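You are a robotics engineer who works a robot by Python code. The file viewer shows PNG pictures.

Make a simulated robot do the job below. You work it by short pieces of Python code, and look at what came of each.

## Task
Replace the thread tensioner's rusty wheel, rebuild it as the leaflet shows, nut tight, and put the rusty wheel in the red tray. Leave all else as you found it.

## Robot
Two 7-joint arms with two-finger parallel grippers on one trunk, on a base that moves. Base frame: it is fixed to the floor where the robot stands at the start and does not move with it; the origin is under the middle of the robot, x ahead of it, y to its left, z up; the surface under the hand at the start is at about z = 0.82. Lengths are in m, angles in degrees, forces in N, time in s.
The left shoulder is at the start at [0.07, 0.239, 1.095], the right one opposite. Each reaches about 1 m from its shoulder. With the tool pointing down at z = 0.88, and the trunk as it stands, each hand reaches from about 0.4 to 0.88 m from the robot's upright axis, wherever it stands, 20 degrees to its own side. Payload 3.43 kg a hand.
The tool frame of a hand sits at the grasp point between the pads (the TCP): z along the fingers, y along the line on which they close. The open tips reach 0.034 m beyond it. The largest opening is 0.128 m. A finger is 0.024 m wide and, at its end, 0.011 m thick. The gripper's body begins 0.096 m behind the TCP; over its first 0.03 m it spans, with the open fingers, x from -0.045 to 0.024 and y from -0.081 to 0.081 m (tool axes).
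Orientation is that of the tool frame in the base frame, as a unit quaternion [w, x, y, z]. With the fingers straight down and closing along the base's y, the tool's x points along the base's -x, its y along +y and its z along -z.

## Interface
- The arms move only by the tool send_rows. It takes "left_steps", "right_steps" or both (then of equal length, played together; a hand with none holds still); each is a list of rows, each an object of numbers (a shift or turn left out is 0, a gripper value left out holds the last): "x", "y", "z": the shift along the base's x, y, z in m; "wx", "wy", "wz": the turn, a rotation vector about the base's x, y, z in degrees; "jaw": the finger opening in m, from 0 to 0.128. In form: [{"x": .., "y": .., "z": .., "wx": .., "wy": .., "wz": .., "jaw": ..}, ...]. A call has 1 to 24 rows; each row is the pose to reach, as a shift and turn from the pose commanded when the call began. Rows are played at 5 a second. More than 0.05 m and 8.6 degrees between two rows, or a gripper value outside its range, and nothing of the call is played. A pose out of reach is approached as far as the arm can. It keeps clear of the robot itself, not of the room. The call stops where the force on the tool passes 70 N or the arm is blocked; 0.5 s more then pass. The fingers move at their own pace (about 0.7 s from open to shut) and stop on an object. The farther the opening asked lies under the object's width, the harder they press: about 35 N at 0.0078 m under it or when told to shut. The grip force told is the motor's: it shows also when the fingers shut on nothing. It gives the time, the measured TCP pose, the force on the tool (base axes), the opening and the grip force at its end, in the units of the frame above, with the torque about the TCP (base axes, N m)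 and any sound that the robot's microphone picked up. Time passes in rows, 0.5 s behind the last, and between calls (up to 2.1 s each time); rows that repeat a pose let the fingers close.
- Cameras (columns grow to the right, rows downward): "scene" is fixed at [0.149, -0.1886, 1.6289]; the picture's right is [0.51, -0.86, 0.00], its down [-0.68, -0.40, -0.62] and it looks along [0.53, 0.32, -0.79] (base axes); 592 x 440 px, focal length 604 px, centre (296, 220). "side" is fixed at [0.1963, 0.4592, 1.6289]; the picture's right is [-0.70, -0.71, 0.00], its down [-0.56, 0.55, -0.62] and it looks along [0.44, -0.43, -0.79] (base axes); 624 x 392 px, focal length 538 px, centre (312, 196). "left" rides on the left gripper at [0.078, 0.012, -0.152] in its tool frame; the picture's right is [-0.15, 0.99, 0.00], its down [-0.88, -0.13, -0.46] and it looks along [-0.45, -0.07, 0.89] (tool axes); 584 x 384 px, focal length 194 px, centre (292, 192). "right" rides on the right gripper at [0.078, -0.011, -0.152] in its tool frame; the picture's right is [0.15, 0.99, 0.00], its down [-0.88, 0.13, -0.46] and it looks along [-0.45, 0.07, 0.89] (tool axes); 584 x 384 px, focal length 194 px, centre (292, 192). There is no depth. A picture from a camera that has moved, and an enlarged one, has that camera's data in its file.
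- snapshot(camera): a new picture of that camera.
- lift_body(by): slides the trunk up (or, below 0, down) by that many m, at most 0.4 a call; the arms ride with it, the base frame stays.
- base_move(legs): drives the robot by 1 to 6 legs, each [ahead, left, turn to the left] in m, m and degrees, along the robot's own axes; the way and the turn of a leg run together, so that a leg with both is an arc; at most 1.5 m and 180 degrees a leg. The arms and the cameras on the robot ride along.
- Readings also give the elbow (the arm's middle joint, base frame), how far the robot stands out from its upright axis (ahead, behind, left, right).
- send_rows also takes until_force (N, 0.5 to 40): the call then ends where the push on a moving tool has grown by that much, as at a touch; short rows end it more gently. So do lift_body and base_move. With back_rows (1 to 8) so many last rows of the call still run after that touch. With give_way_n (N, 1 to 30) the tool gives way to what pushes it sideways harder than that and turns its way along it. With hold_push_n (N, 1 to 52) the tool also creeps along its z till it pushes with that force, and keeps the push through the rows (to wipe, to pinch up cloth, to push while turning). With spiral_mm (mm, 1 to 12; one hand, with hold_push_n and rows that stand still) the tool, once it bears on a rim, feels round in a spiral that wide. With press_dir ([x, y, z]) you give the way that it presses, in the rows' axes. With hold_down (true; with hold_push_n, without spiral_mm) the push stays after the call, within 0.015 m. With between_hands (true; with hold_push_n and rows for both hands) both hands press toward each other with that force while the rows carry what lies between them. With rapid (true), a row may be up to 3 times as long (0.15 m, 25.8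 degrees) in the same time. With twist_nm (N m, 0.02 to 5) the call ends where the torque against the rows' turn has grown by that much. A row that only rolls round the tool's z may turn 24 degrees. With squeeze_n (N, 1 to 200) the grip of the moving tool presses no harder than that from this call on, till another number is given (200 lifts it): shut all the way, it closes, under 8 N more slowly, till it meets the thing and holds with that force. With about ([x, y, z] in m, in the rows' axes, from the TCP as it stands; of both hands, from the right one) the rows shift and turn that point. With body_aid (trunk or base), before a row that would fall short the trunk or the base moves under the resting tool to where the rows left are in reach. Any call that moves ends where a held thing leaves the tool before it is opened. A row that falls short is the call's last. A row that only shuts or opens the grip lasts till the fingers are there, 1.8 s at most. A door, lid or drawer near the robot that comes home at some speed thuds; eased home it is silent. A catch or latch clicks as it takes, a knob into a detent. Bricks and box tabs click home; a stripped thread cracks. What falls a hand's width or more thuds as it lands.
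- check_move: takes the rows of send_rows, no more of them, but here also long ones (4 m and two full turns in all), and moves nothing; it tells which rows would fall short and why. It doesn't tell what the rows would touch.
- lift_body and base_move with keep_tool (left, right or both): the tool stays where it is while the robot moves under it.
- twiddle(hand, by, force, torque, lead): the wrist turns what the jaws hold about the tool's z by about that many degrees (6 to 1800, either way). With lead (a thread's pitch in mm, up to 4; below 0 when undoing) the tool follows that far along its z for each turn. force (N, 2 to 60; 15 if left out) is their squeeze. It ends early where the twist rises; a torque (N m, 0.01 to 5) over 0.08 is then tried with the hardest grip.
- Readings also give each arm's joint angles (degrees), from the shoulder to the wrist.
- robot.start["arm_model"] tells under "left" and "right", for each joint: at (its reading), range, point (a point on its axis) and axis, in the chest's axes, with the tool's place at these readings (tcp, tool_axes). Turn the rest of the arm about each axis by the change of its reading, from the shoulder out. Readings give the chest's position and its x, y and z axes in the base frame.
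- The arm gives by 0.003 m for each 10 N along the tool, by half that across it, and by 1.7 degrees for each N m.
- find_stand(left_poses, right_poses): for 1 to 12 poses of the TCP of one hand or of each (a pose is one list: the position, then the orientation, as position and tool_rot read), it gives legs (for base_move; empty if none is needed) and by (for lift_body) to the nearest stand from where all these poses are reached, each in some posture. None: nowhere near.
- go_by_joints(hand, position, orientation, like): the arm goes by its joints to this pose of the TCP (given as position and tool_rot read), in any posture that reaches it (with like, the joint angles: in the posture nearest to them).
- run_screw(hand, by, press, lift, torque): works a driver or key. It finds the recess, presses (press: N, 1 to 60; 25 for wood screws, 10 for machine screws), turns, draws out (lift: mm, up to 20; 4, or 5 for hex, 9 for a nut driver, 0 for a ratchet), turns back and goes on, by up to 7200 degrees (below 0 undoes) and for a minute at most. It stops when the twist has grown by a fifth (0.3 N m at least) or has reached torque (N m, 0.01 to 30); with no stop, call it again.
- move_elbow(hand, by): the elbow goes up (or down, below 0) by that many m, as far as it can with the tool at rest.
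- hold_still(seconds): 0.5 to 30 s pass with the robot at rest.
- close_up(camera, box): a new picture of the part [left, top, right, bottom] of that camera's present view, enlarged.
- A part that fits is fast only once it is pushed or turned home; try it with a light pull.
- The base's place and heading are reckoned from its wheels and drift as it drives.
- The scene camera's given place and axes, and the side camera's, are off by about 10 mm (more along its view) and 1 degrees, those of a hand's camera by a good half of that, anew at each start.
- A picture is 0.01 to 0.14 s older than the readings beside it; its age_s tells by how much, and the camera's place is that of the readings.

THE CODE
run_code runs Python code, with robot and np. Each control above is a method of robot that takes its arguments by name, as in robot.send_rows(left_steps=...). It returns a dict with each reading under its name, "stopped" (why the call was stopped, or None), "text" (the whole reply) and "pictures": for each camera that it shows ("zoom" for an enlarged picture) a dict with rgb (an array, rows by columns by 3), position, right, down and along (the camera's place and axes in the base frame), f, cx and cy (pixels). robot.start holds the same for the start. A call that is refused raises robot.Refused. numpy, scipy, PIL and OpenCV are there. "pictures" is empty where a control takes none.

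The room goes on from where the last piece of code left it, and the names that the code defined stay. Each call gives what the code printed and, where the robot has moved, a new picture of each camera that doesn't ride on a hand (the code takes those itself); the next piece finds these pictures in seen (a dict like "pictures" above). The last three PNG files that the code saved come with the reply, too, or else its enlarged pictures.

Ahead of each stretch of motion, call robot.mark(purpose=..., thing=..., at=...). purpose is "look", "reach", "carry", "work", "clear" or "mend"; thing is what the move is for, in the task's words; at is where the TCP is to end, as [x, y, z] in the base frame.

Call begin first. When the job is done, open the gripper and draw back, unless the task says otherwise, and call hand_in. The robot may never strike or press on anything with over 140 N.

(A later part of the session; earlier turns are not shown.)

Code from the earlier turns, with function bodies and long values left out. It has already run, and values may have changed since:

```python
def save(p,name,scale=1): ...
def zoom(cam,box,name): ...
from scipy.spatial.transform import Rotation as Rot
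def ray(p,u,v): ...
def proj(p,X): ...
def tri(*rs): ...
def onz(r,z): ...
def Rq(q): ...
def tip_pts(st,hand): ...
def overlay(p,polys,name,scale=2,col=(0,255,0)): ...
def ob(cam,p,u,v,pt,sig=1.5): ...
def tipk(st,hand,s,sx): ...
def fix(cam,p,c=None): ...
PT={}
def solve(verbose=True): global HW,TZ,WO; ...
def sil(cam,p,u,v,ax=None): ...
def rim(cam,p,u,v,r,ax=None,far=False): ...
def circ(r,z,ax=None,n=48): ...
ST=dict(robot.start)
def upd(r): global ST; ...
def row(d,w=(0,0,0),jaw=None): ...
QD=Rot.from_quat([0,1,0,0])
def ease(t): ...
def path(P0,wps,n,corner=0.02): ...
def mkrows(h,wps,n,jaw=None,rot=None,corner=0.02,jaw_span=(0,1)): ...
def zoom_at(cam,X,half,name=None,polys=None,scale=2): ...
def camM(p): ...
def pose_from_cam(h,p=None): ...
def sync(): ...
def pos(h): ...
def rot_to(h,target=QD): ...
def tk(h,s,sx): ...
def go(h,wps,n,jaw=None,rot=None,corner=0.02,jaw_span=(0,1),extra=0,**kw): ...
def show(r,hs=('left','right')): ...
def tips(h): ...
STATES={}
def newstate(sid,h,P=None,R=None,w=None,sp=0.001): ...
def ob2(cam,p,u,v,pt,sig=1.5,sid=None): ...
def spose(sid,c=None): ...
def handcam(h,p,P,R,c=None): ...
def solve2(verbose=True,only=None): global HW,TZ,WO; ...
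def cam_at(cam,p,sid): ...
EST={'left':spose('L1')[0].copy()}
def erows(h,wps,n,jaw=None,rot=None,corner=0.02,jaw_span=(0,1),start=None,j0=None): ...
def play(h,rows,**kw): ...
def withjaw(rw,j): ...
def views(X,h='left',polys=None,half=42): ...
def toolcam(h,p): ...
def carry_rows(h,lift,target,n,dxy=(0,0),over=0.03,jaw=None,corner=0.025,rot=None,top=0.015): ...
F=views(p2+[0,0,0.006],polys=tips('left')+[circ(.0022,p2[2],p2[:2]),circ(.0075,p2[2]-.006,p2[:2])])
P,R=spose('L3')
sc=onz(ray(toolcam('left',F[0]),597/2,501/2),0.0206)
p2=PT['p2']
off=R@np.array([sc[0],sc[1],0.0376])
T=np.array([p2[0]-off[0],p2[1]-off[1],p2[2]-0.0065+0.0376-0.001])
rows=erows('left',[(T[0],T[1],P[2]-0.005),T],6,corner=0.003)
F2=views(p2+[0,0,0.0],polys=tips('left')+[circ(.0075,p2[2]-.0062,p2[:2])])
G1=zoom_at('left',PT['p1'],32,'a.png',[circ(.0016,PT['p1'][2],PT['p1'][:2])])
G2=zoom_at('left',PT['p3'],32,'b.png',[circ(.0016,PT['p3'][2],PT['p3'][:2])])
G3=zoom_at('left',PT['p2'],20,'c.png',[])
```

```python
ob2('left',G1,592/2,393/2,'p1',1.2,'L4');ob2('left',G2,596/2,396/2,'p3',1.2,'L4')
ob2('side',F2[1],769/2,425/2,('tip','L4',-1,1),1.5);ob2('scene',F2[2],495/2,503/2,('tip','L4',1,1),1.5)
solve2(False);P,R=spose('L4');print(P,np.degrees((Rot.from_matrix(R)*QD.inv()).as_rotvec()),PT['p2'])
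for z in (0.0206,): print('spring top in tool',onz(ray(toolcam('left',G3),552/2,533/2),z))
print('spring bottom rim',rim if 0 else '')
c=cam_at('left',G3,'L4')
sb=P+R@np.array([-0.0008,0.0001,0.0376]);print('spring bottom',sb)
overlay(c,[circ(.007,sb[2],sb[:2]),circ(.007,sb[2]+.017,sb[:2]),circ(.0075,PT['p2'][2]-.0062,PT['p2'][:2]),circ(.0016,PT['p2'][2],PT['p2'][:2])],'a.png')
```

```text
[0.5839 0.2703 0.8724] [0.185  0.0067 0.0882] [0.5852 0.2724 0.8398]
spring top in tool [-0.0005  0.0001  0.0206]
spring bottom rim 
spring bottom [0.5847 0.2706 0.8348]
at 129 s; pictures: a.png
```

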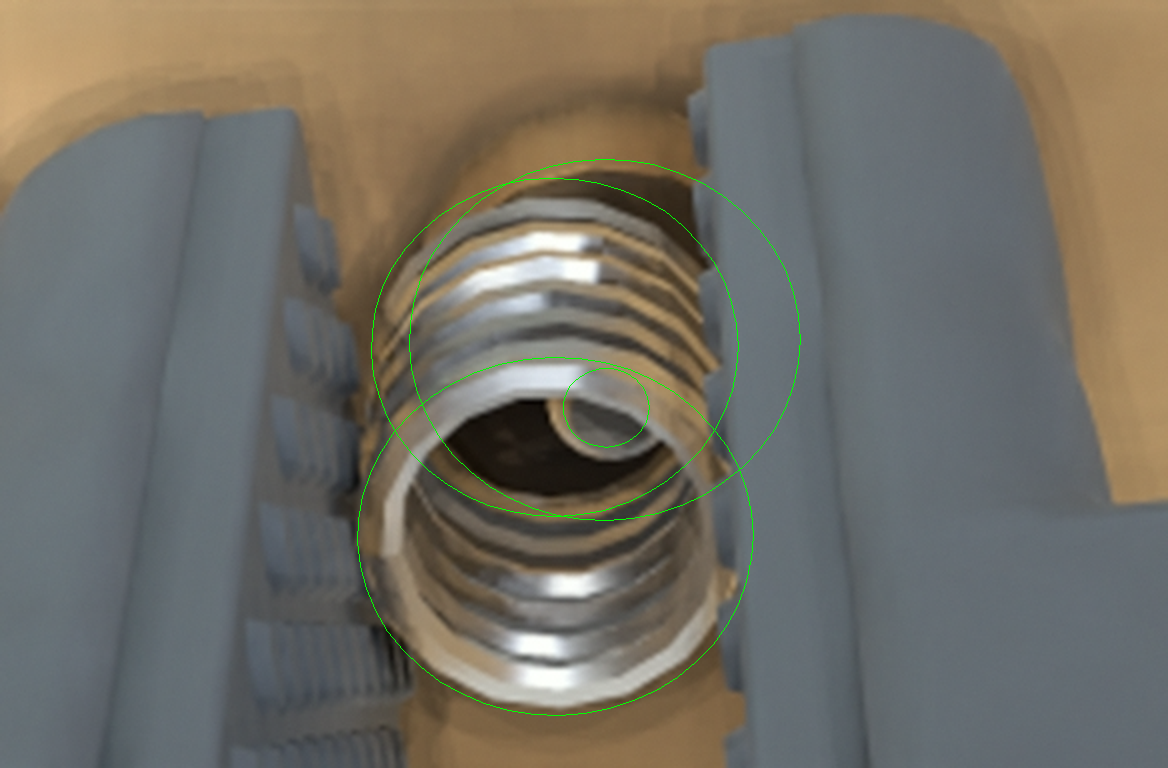

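```python
EST['left']=P.copy()
d=np.array([0.0002,0.0013,-0.0004])
robot.mark(purpose='clear',thing='spring',at=list(P+d+[0,0,0.022]))
rows=[row(d),row(d),row(d,jaw=0.024),row(d+[0,0,0.004]),row(d+[0,0,0.013]),row(d+[0,0,0.024])]
r=play('left',rows)
AX=(PT['nut'][:2]+PT['post'][:2])/2
robot.mark(purpose='reach',thing='yellow disc',at=[AX[0],AX[1],0.9095])
Pn=EST['left']
rows=erows('left',[Pn+[0,-0.01,0.04],(AX[0],AX[1]+0.05,0.965),(AX[0],AX[1],0.962),(AX[0],AX[1],0.921)],16,jaw=0.038,corner=0.025,jaw_span=(0.1,0.6))
for q in rows: print((Pn+[q['x'],q['y'],q['z']]).round(4),q.get('jaw'))
r=play('left',rows)
H=views([*AX,.885],polys=tips('left')+[circ(.0135,.880),circ(.017,.874),circ(.002,PT['post'][2])])
```

```text
stopped: None t 130.5
left cam-pose [0.5832 0.272  0.8977] read [0.5844, 0.2716, 0.8984] rot err [-0.11 -0.04 -0.09] F [-0.1, -1.0, -0.5] T [0.0, 0.01, 0.02] w 0.0246 gf 0.1 [90.0, 48.8, -84.7, 107.3, 91.2, -94.9, 58.7]
  | left joints allow a turn about the tool's z of: [230.0, -110.0]
  | chest position: [0.0052, 0.0005, 1.1022]
EST [0.5841 0.2716 0.896 ]
[0.5841 0.2707 0.8997] None
[0.5841 0.2681 0.9102] 0.02527
[0.5841 0.2623 0.9259] 0.026945
[0.5837 0.2446 0.9377] 0.02862
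[0.5832 0.2191 0.9416] 0.030295
[0.5826 0.1906 0.9454] 0.03197
[0.5819 0.1602 0.9494] 0.033645
[0.5812 0.1287 0.9536] 0.035320000000000004
[0.5805 0.0972 0.9577] 0.036995
[0.5798 0.0667 0.9618] 0.038
[0.5794 0.0381 0.9639] 0.038
[0.5793 0.0123 0.963 ] 0.038
[ 0.5793 -0.0055  0.9521] 0.038
[ 0.5793 -0.0078  0.9356] 0.038
[ 0.5793 -0.0078  0.9248] 0.038
[ 0.5793 -0.0078  0.921 ] 0.038
stopped: None t 134.7
left cam-pose [ 0.5801 -0.0093  0.9197] read [0.5809, -0.0109, 0.9213] rot err [-0.03  0.1  -0.24] F [-0.3, -0.5, -0.1] T [-0.02, 0.02, -0.03] w 0.0384 gf 0.2 [92.9, 14.8, -85.2, 95.9, 92.9, -95.0, 81.4]
  | left joints allow a turn about the tool's z of: [250.0, -90.0]
  | chest position: [0.0045, -0.0024, 1.1024]
EST [ 0.5793 -0.0078  0.921 ]
at 135 s; pictures: scene, side, a.png, b.png, c.png
```

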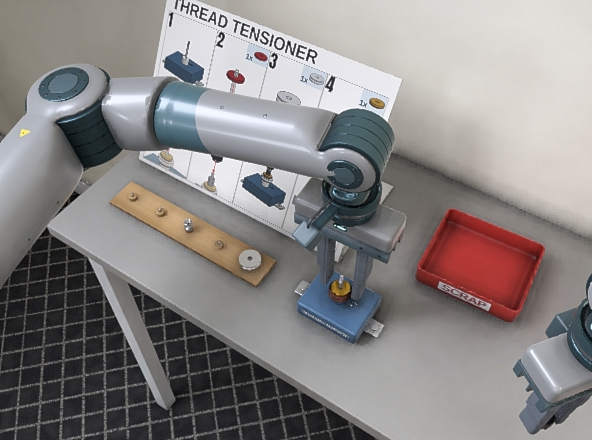

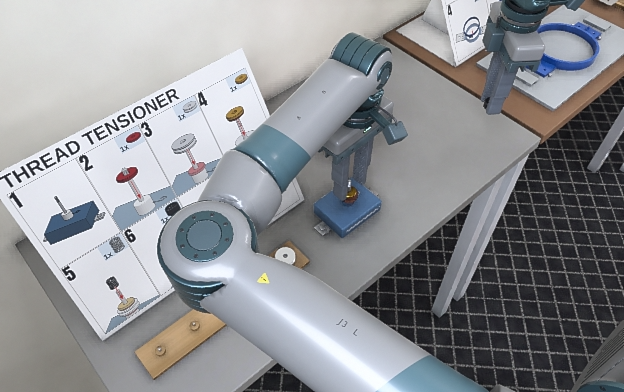

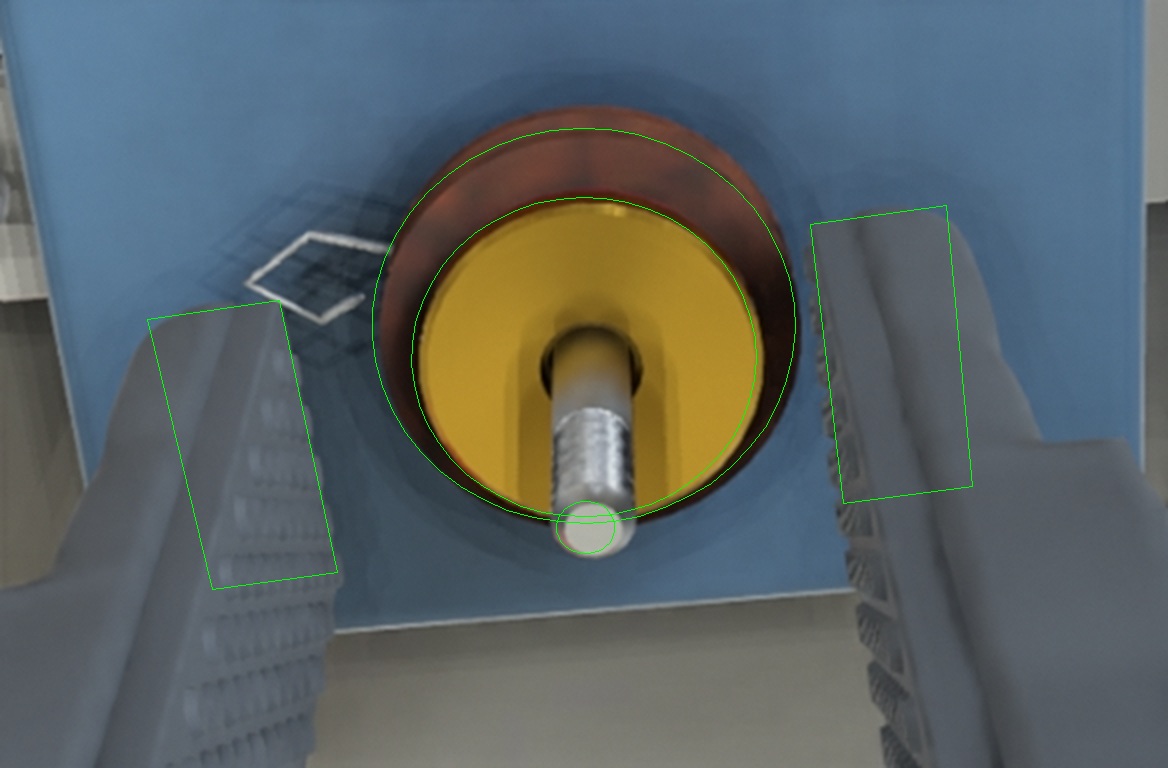

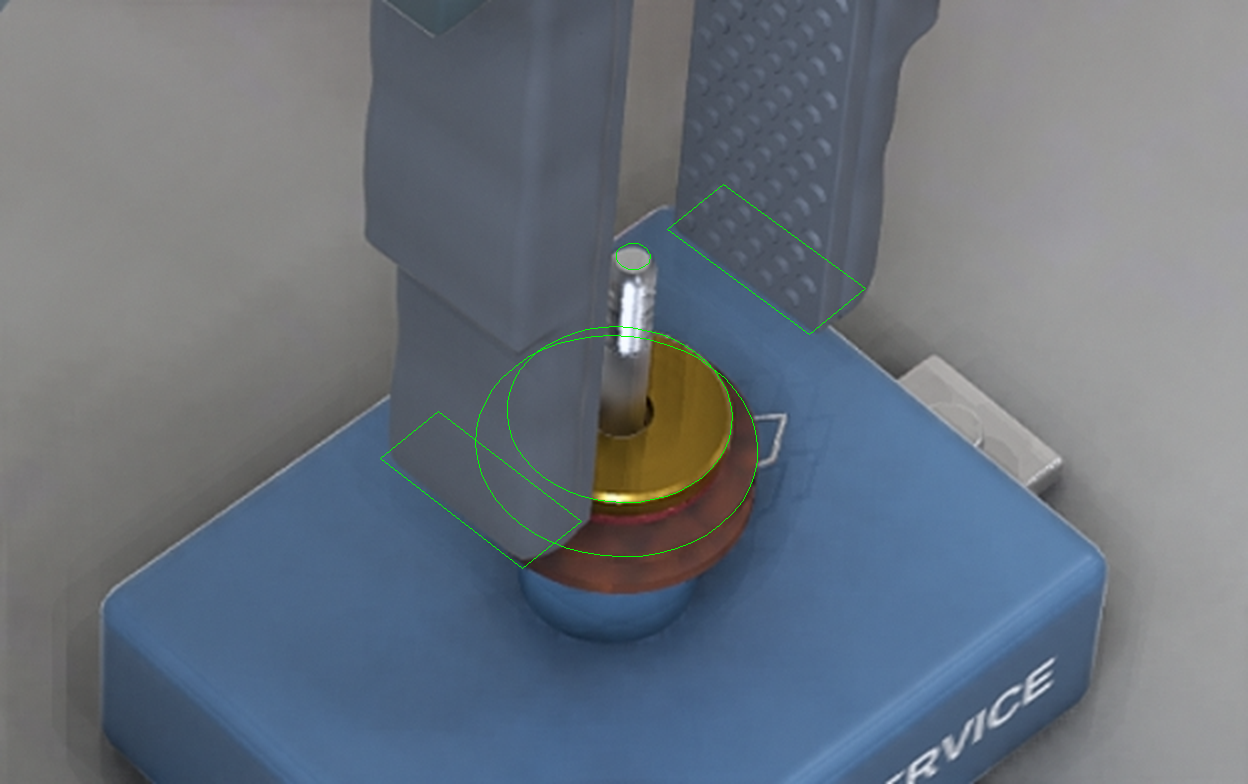

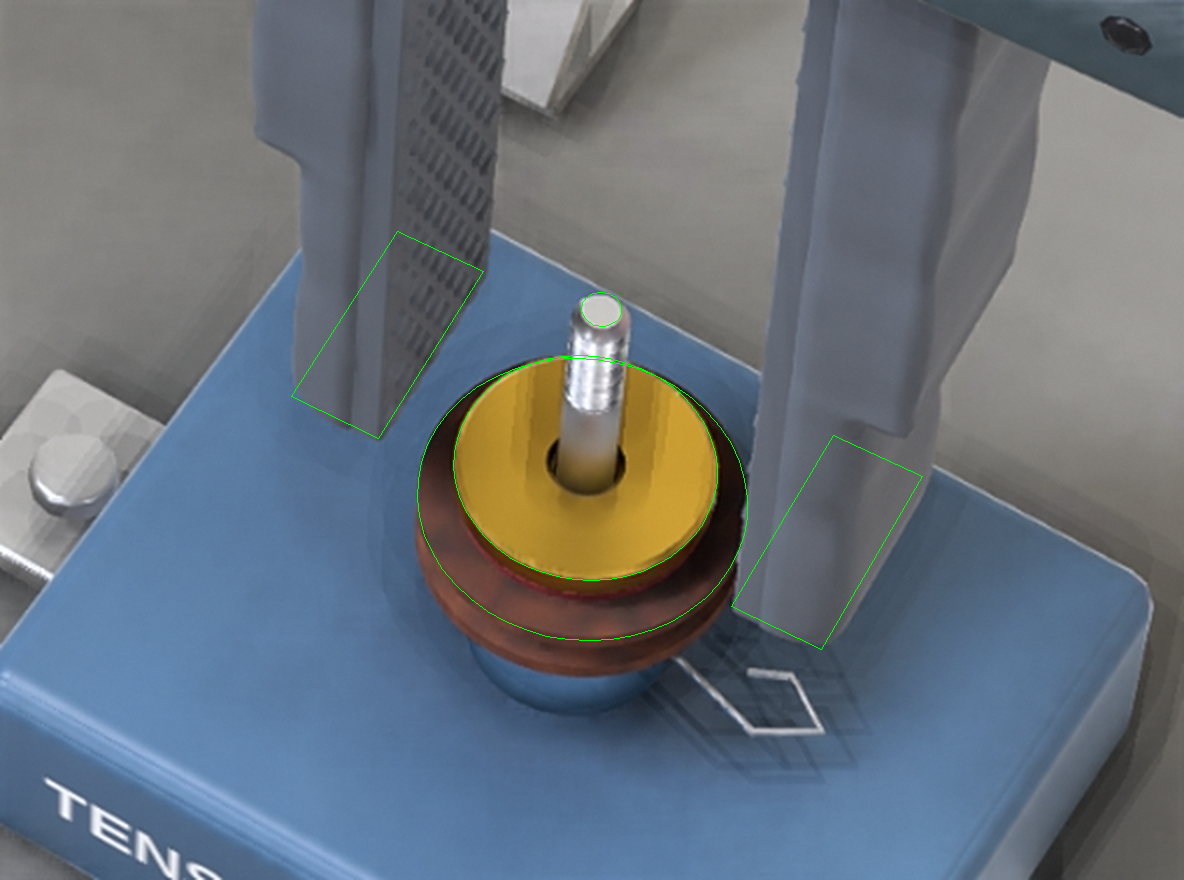

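```python
newstate('L5','left',P=(pos('left')+np.array(ST['left_position']))/2)
ob2('left',H[0],280/2,301/2,('tip','L5',-1,1),1,'L5');ob2('left',H[0],811/2,225/2,('tip','L5',1,1),1,'L5');ob2('left',H[0],592/2,529/2,'post',1,'L5')
ob2('left',H[0],591/2,364/2,'disc',1.2,'L5');ob2('scene',H[2],586/2,466/2,'disc',1.2);ob2('side',H[1],620/2,413/2,'disc',2)
ob2('side',H[1],632/2,258/2,'post',1);ob2('scene',H[2],601/2,310/2,'post',1)
ob2('side',H[1],818/2,329/2,('tip','L5',-1,1),1.5);ob2('scene',H[2],381/2,438/2,('tip','L5',1,1),1.5);ob2('scene',H[2],737/2,607/2,('tip','L5',-1,1),2)
solve2()
P,R=spose('L5');EST['left']=P.copy()
AX=(PT['nut'][:2]+PT['post'][:2]+PT['disc'][:2])/3;print(AX)
T=np.array([AX[0],AX[1]-0.0004,PT['disc'][2]-0.0046+0.034]);print(T,T-P)
rows=erows('left',[T],4,jaw=0.033)
r=play('left',rows)
H2=views([*AX,.88],polys=tips('left')+[circ(.0135,PT['disc'][2]),circ(.002,PT['post'][2])])
```

```text
scene [-0.0033  0.0042  0.0081] [0.1227 0.3425 0.7388]
side [-0.0015 -0.0023  0.0043] [-0.1748  0.062   0.0846]
left [ 0.0009 -0.0015 -0.0052] [0.0371 0.0969 0.1915]
right [ 0.0033 -0.0057 -0.0037] [0.0757 0.2304 0.551 ]
finger [0.0116 0.034  0.0009]
L2 [ 0.5789 -0.0064  0.9176] [0.06 0.05 0.1 ] corr [ 0.0001 -0.0003 -0.0003]
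L3 [0.5855 0.2734 0.8865] [ 0.23 -0.    0.12] corr [0.     0.0002 0.0003]
L4 [0.584  0.2703 0.8724] [0.19 0.   0.08] corr [-0.0006  0.0003 -0.0006]
L5 [ 0.5797 -0.0098  0.9206] [-0.01 -0.12  0.25] corr [-0.0009  0.0003  0.0001]
boltL [0.5828 0.0543 0.8257] [0.0005 0.0005 0.0008]
boltR [ 0.5755 -0.0701  0.8259] [0.0008 0.0006 0.0015]
disc [ 0.5794 -0.0079  0.8802] [0.0005 0.0004 0.0008]
new [0.5785 0.1488 0.8419] [0.0005 0.0005 0.0007]
nut [ 0.5795 -0.0077  0.9145] [0.0004 0.0004 0.0007]
p1 [0.5821 0.2106 0.8397] [0.0005 0.0004 0.0007]
p2 [0.5853 0.2724 0.8398] [0.0006 0.0006 0.0009]
p3 [0.5893 0.3344 0.8396] [0.0006 0.0006 0.0008]
p4 [0.5926 0.3962 0.8395] [0.0007 0.0007 0.0011]
post [ 0.5794 -0.0079  0.9092] [0.0004 0.0004 0.0006]
rms 0.37902888410152213
[ 0.5794 -0.0078]
[ 0.5794 -0.0082  0.9096] [-0.0002  0.0016 -0.011 ]
stopped: None t 136.9
left cam-pose [ 0.5784 -0.0068  0.9101] read [0.5803, -0.0075, 0.9119] rot err [-0.07 -0.05 -0.15] F [0.0, 0.2, 0.5] T [-0.02, 0.03, 0.02] w 0.0356 gf 0.0 [92.1, 15.2, -85.6, 96.3, 92.2, -94.7, 81.4]
  | left joints allow a turn about the tool's z of: [250.0, -90.0]
  | chest position: [0.0045, -0.0024, 1.1024]
EST [ 0.5794 -0.0082  0.9096]
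at 137 s; pictures: scene, side, a.png, b.png, c.png
```

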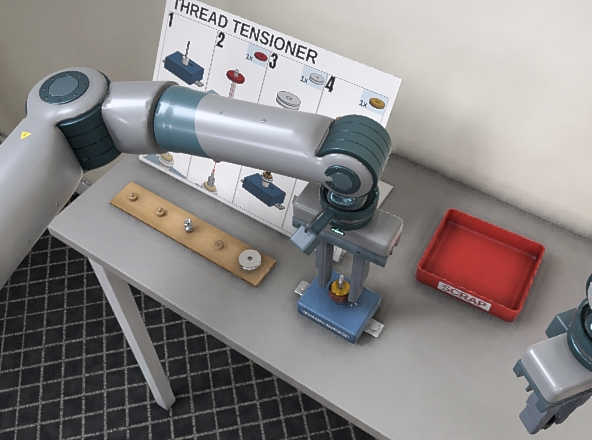

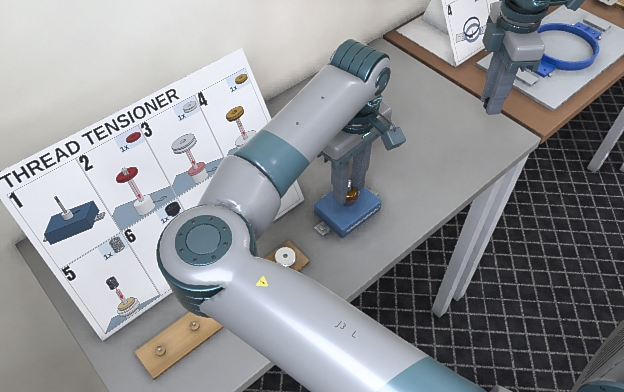

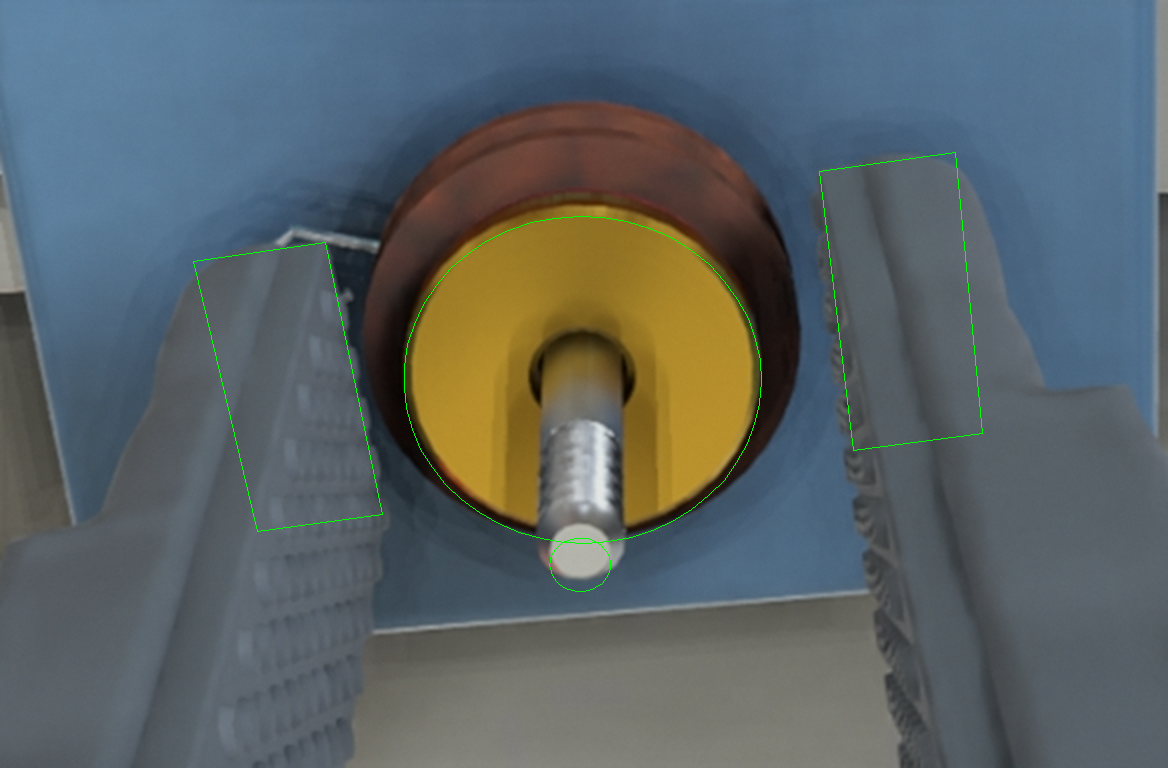

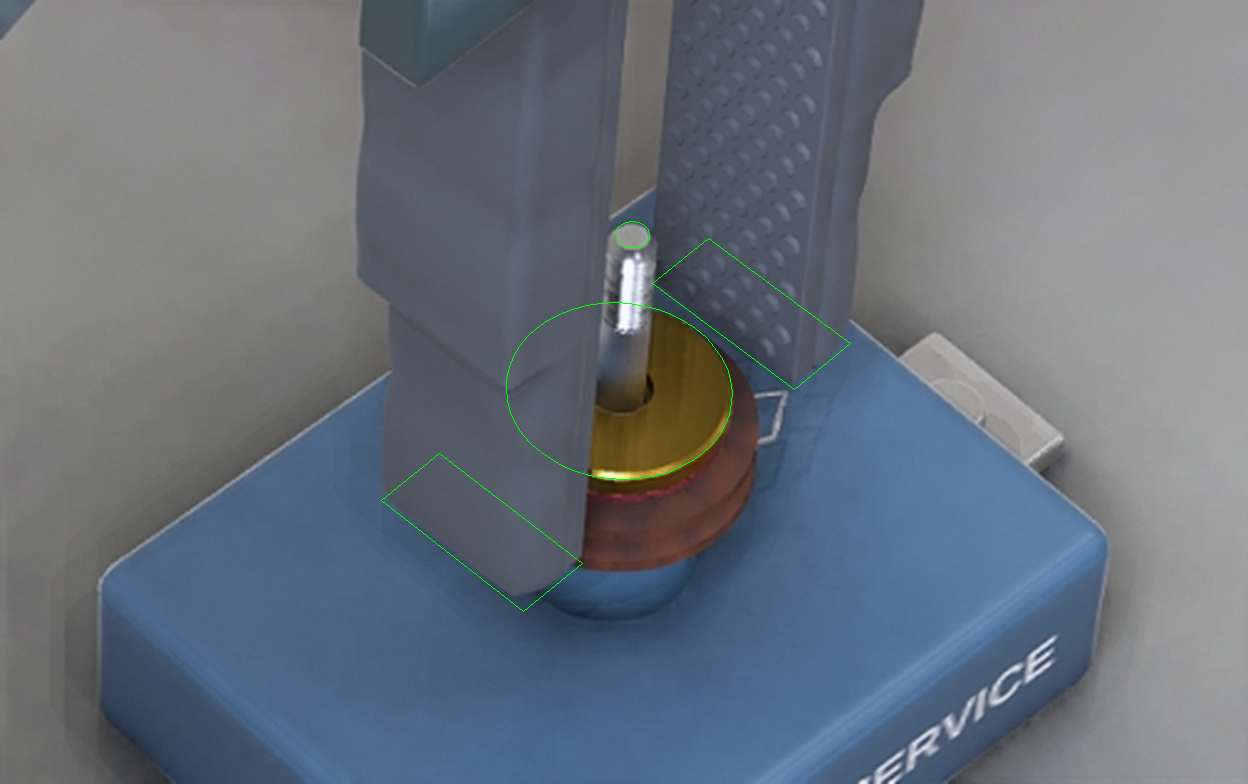

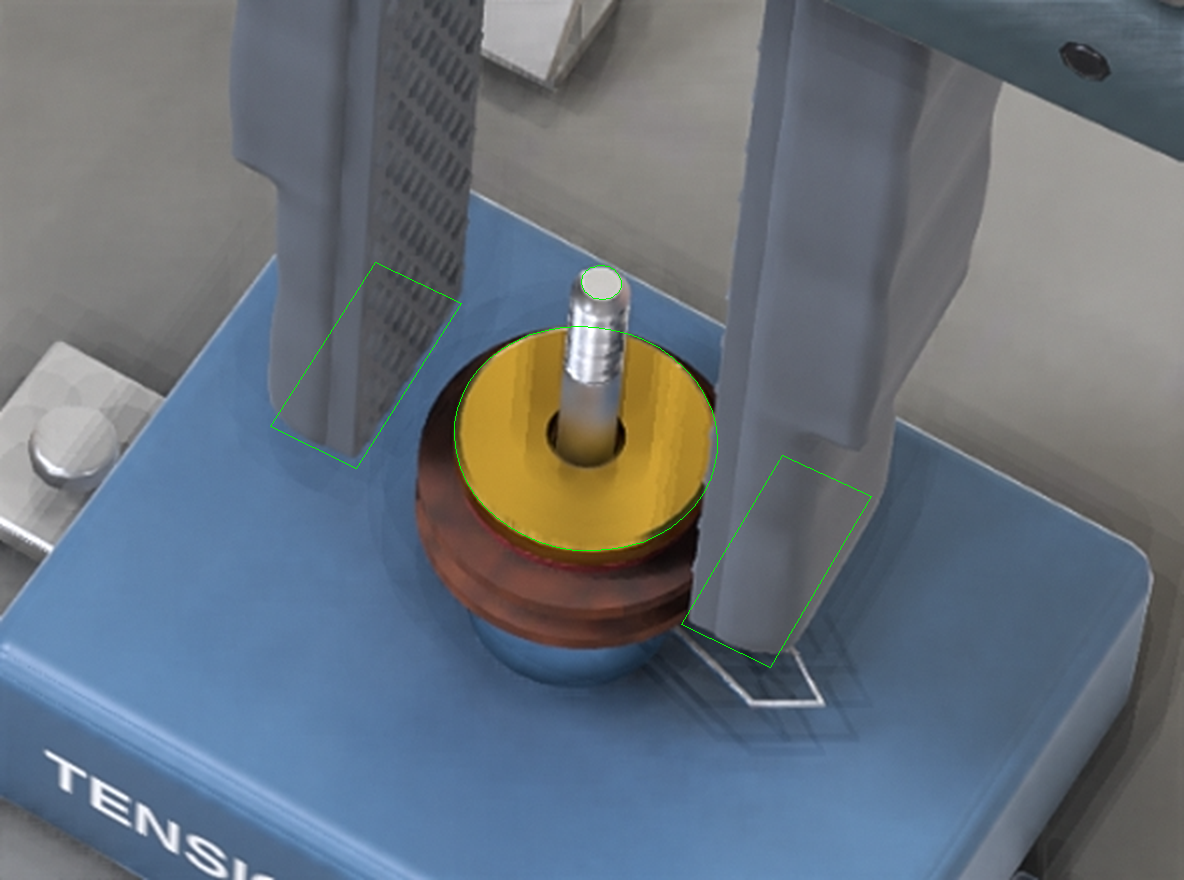

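```python
def st_new(sid,h='left'): newstate(sid,h,P=(pos(h)+np.array(ST[h+'_position']))/2)
def fit(sid,V,hand=(),side=(),scene=(),h='left'):
    st_new(sid,h)
    for cam,p,L in ((h,V[0],hand),('side',V[1],side),('scene',V[2],scene)):
        for it in L:
            k,u,v=it[:3]
            pt=k if isinstance(k,str) else ('tip',sid,k[0],k[1])
            ob2(cam,p,u/2,v/2,pt,1.0 if cam==h else 1.5,sid if cam==h else None)
    solve2(False);P,R=spose(sid);EST[h]=P.copy()
    print(sid,P,np.degrees((Rot.from_matrix(R)*QD.inv()).as_rotvec()).round(2),'corr',STATES[sid]['c'][:3],'tip centre',P+R@[0,0,.034]);return P,R
P,R=fit('L6',H2,hand=[((-1,1),326,242),((1,1),820,171),('post',580,551),('disc',582,368)],side=[((-1,1),793,381)],scene=[((1,1),355,458),((-1,1),689,619)])
print(PT['disc'],PT['post'])
```

```text
L6 [ 0.579  -0.007   0.9111] [0.11 0.   0.15] corr [-0.0003  0.0002  0.0001] tip centre [ 0.579  -0.0069  0.8771]
[ 0.5792 -0.0079  0.8803] [ 0.5795 -0.0079  0.9093]
at 137 s; pictures: none, as the robot has not moved
```

```python
d=np.array([0.0003,-0.0005,-0.0016])
r=play('left',[row(d),row(d),row(d,jaw=0.0)],squeeze_n=10)
H3=views([*AX,.88],polys=tips('left')+[circ(.0135,PT['disc'][2]),circ(.002,PT['post'][2])])
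```

```text
stopped: None t 138.3
left cam-pose [ 0.5807 -0.0073  0.9097] read [0.5806, -0.0087, 0.91] rot err [ 0.01  0.18 -0.17] F [0.7, -0.4, -0.4] T [0.02, -0.01, 0.0] w 0.0263 gf 6.8 [91.9, 15.2, -85.6, 96.3, 92.0, -94.5, 81.4]
  | left_mean force: [0.04, 0.43, 0.57]
  | right_mean force: [0.03, -0.03, -0.21]
  | left joints allow a turn about the tool's z of: [250.0, -90.0]
  | chest position: [0.0044, -0.0024, 1.1024]
EST [ 0.5793 -0.0075  0.9095]
at 138 s; pictures: scene, side, a.png, b.png, c.png
```

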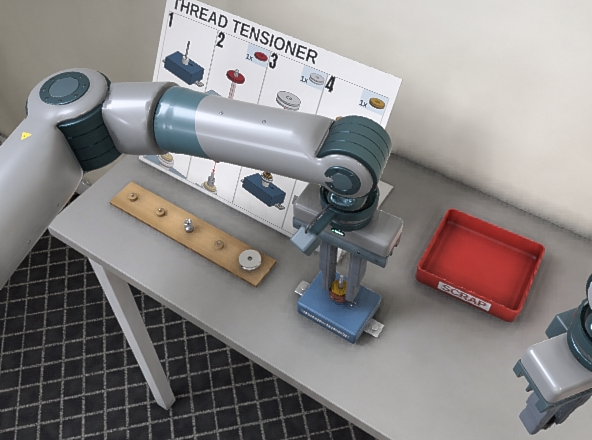

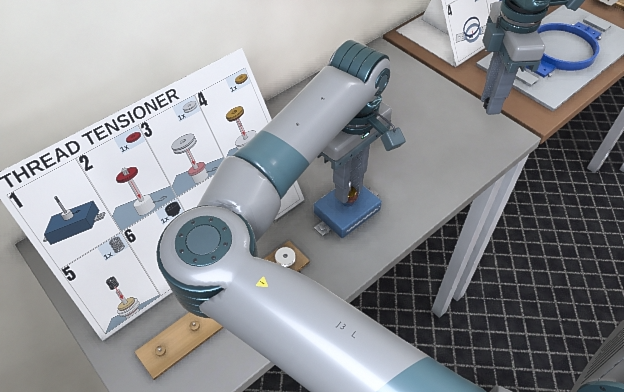

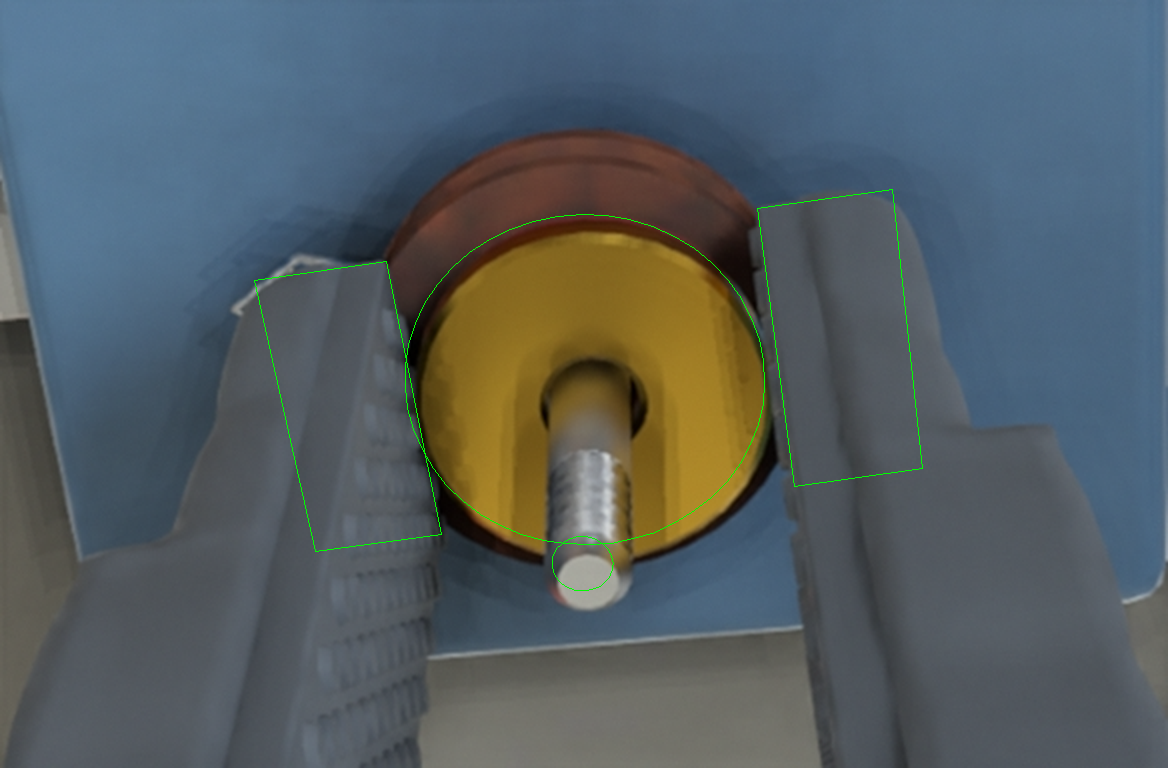

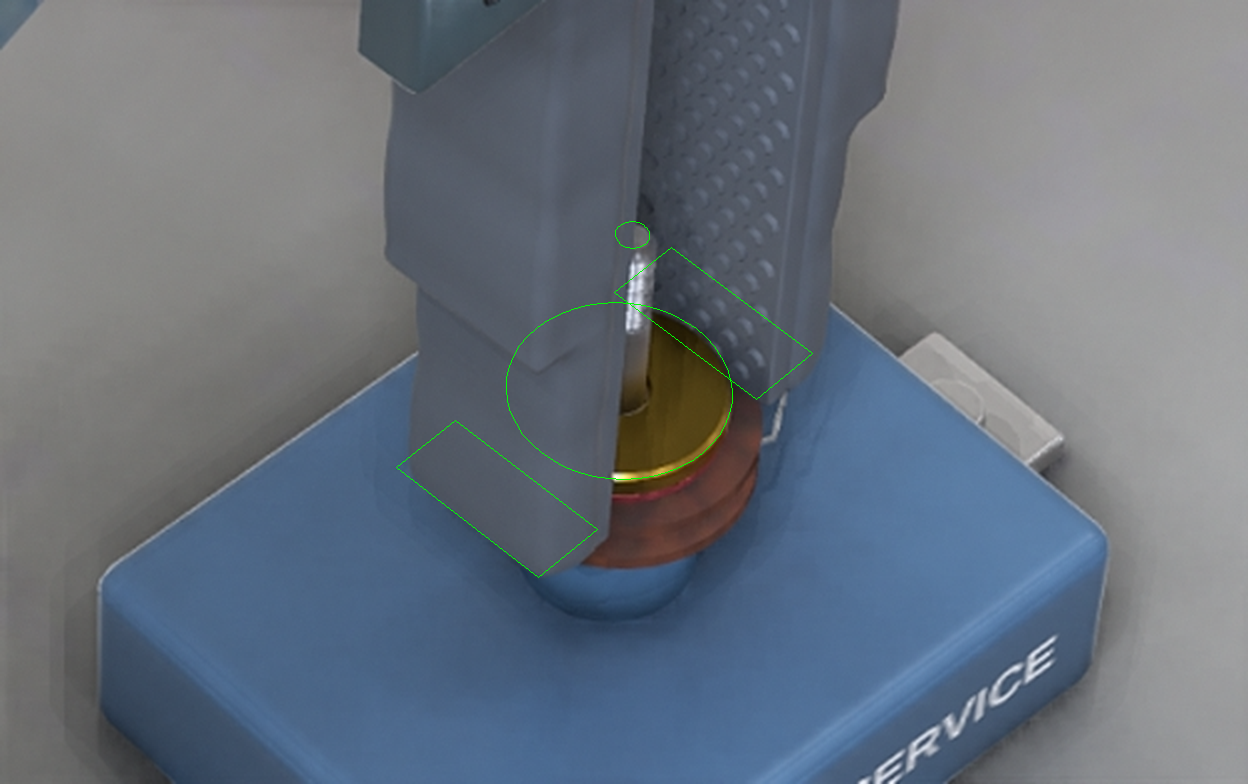

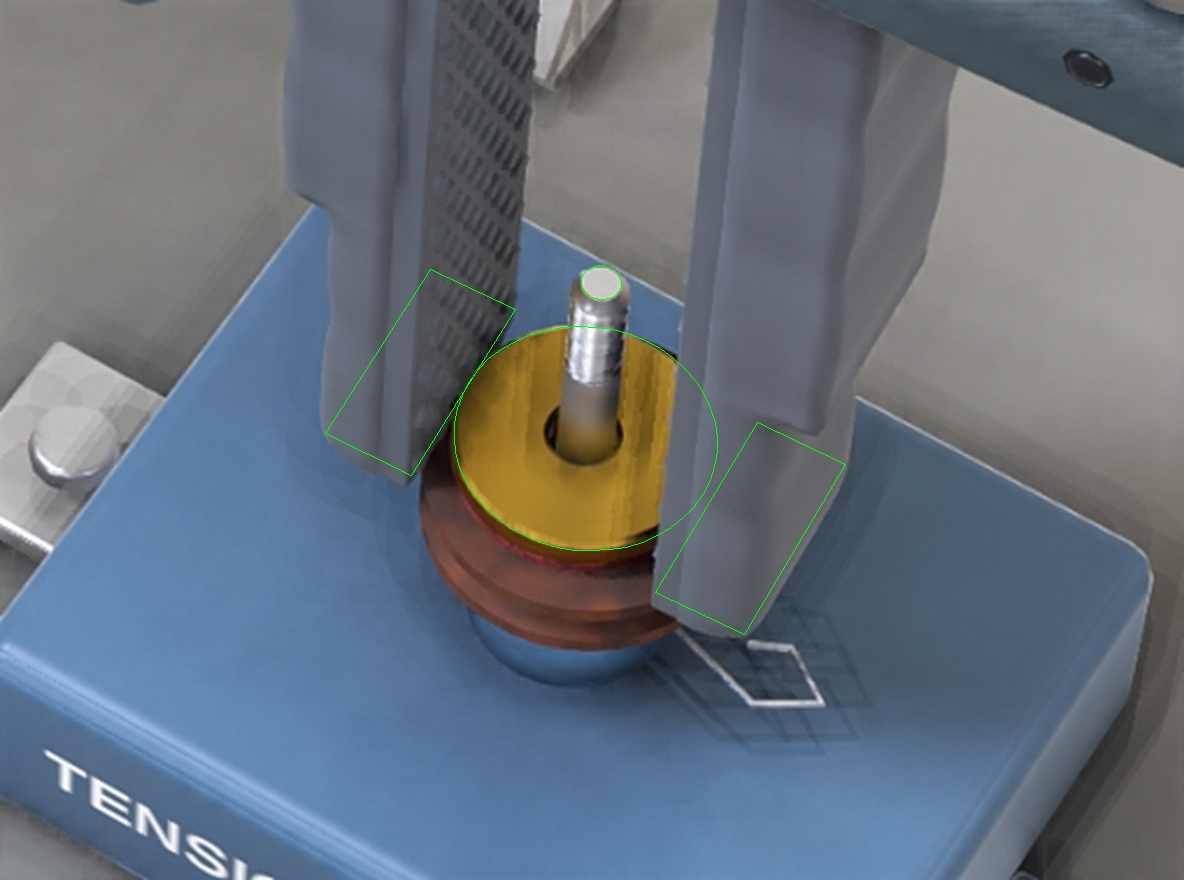

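```python
P,R=fit('L7',H3,hand=[((-1,1),387,262),((1,1),758,208),('post',586,582)],side=[((-1,1),770,405)],scene=[((1,1),409,484),((-1,1),652,601)])
print('disc in tool',onz(ray(toolcam('left',H3[0]),595/2,398/2),P[2]-PT['disc'][2]))
p1=PT['p1']
robot.mark(purpose='carry',thing='yellow disc',at=[p1[0],p1[1],0.869])
rows=[row((0,0,z)) for z in (0.002,0.006,0.011,0.016,0.021,0.026,0.031,0.036,0.041,0.045)]
r=play('left',rows,until_force=5)
H4=views([*AX,.90],polys=tips('left')+[circ(.002,PT['post'][2])])
```

```text
L7 [ 0.5795 -0.0075  0.9099] [-0.06 -0.17  0.16] corr [-0.0012  0.0005 -0.    ] tip centre [ 0.5796 -0.0076  0.8759]
disc in tool [0.0001 0.0001 0.0296]
stopped: None t 141.0
left cam-pose [ 0.5796 -0.0078  0.9524] read [0.58, -0.0087, 0.9544] rot err [ 0.01 -0.01 -0.08] F [-0.3, -0.2, -0.2] T [0.04, -0.01, 0.01] w 0.0263 gf 7.5 [95.7, 14.8, -83.9, 95.1, 95.8, -96.8, 81.0]
  | left joints allow a turn about the tool's z of: [250.0, -90.0]
  | chest position: [0.0045, -0.0024, 1.102]
EST [ 0.5795 -0.0075  0.9549]
at 141 s; pictures: scene, side, a.png, b.png, c.png
```

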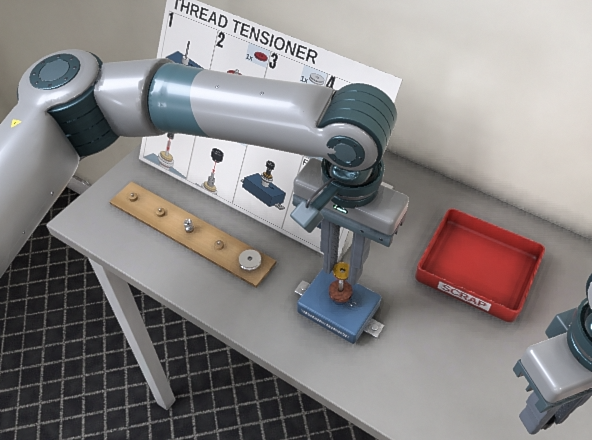

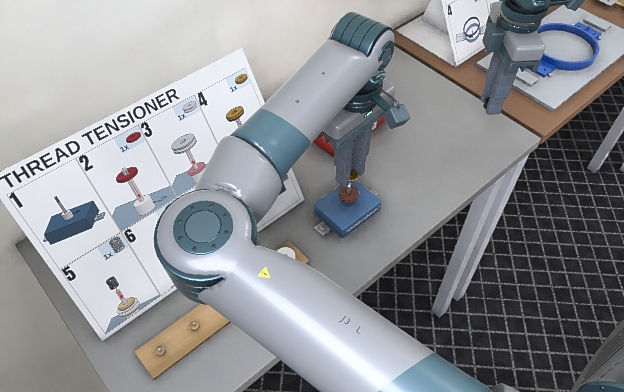

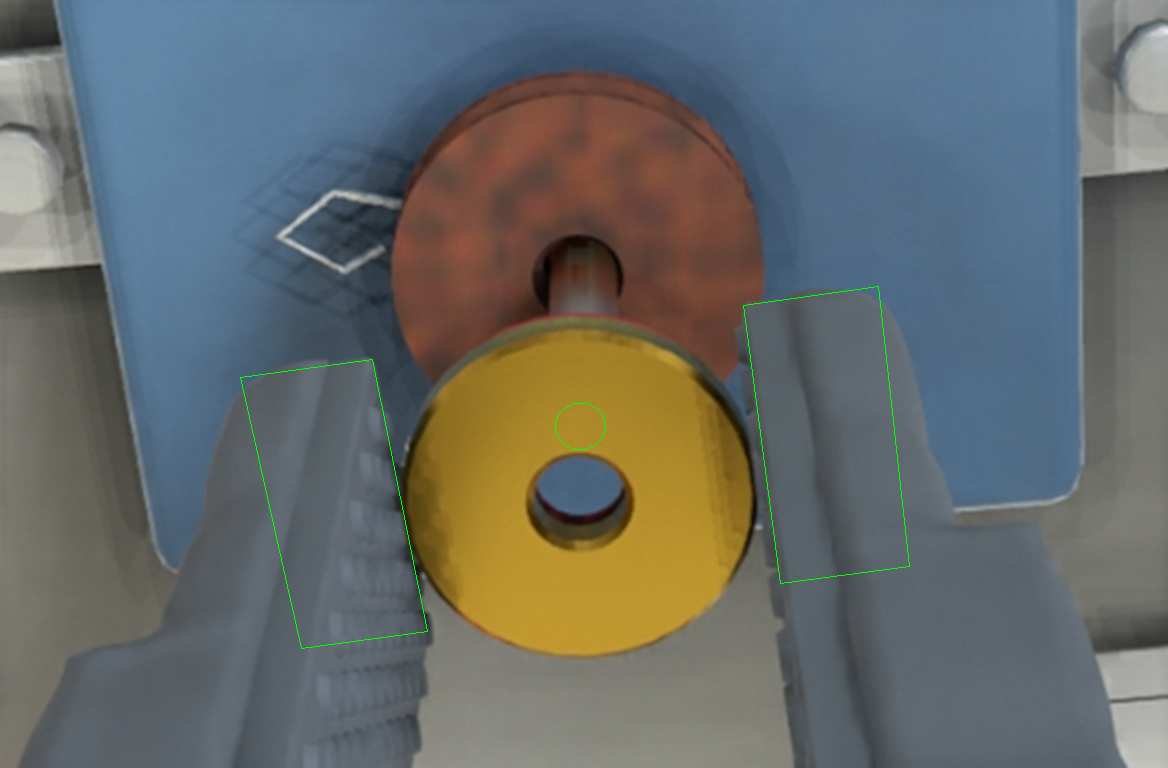

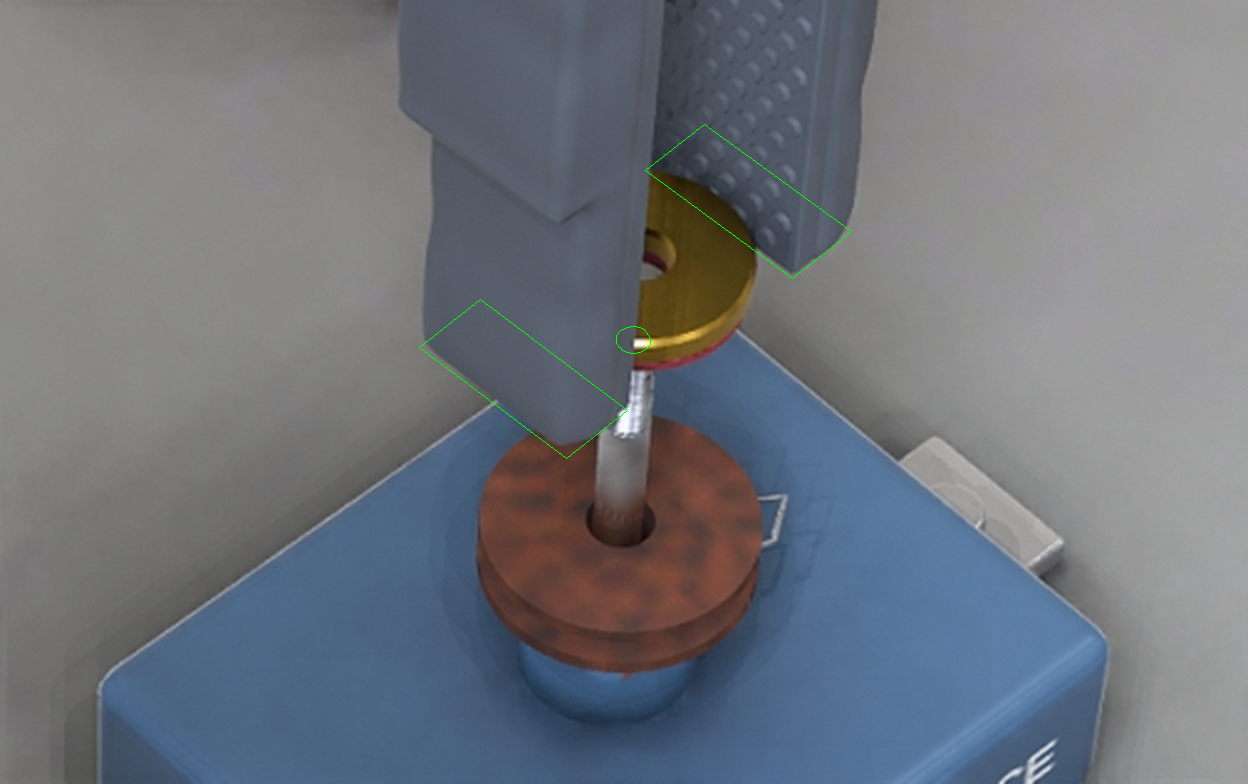

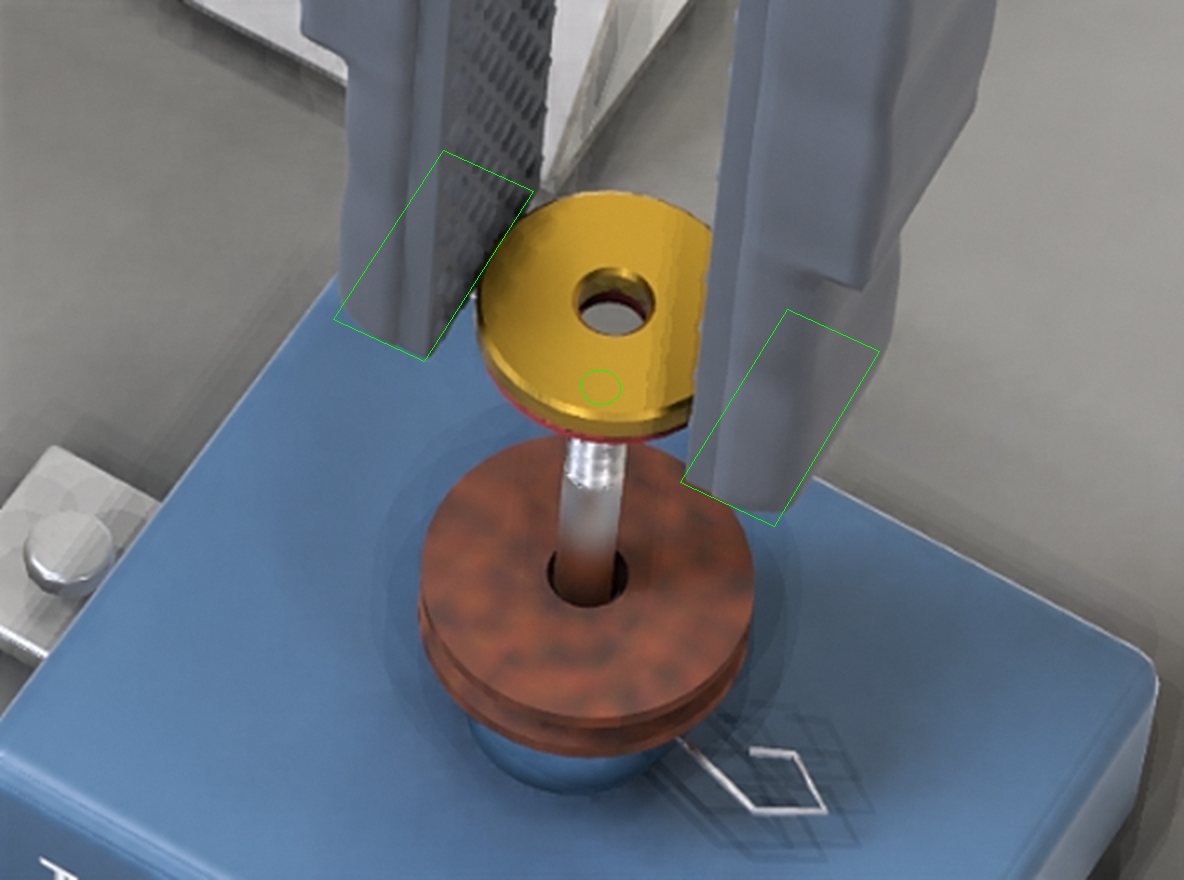

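```python
EST['left']=np.array([0.5795,-0.0077,0.9540])
Pn=EST['left']
T=np.array([p1[0]-0.0008,p1[1]-0.0022,0.8805])
rows=erows('left',[Pn+[0,0.004,0.008],Pn+[0,0.04,0.008],T+[0,0,0.03],T],14,corner=0.02)
for q in rows: print((Pn+[q['x'],q['y'],q['z']]).round(4))
r=play('left',rows)
def pegviews(h='left'):
    out=[]
    for nm,k in (('a.png','new'),('b.png','p1'),('c.png','p3')):
        out.append(k)
    return out
J=views(p1+[0,0,0.003],polys=tips('left')+[circ(.0016,p1[2],p1[:2]),circ(.0075,p1[2]-.0062,p1[:2])])
```

```text
[ 0.5795 -0.0061  0.9573]
[0.5795 0.0029 0.9614]
[0.5795 0.0186 0.9619]
[0.5796 0.0387 0.9595]
[0.5798 0.0614 0.9535]
[0.5801 0.0861 0.9463]
[0.5804 0.1118 0.9387]
[0.5807 0.1376 0.9312]
[0.5809 0.1622 0.924 ]
[0.5812 0.1848 0.9174]
[0.5814 0.2028 0.9088]
[0.5814 0.2083 0.8945]
[0.5814 0.2083 0.8842]
[0.5814 0.2083 0.8805]
stopped: None t 144.3
left cam-pose [0.5792 0.2096 0.8806] read [0.5806, 0.2085, 0.8803] rot err [ 0.09  0.05 -0.03] F [0.8, 0.7, -0.4] T [0.02, -0.04, -0.01] w 0.0263 gf 6.9 [87.6, 42.2, -85.1, 108.2, 89.0, -93.4, 66.0]
  | left joints allow a turn about the tool's z of: [230.0, -100.0]
  | chest position: [0.0046, -0.0003, 1.1095]
EST [0.5814 0.2083 0.8805]
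at 144 s; pictures: scene, side, a.png, b.png, c.png
```

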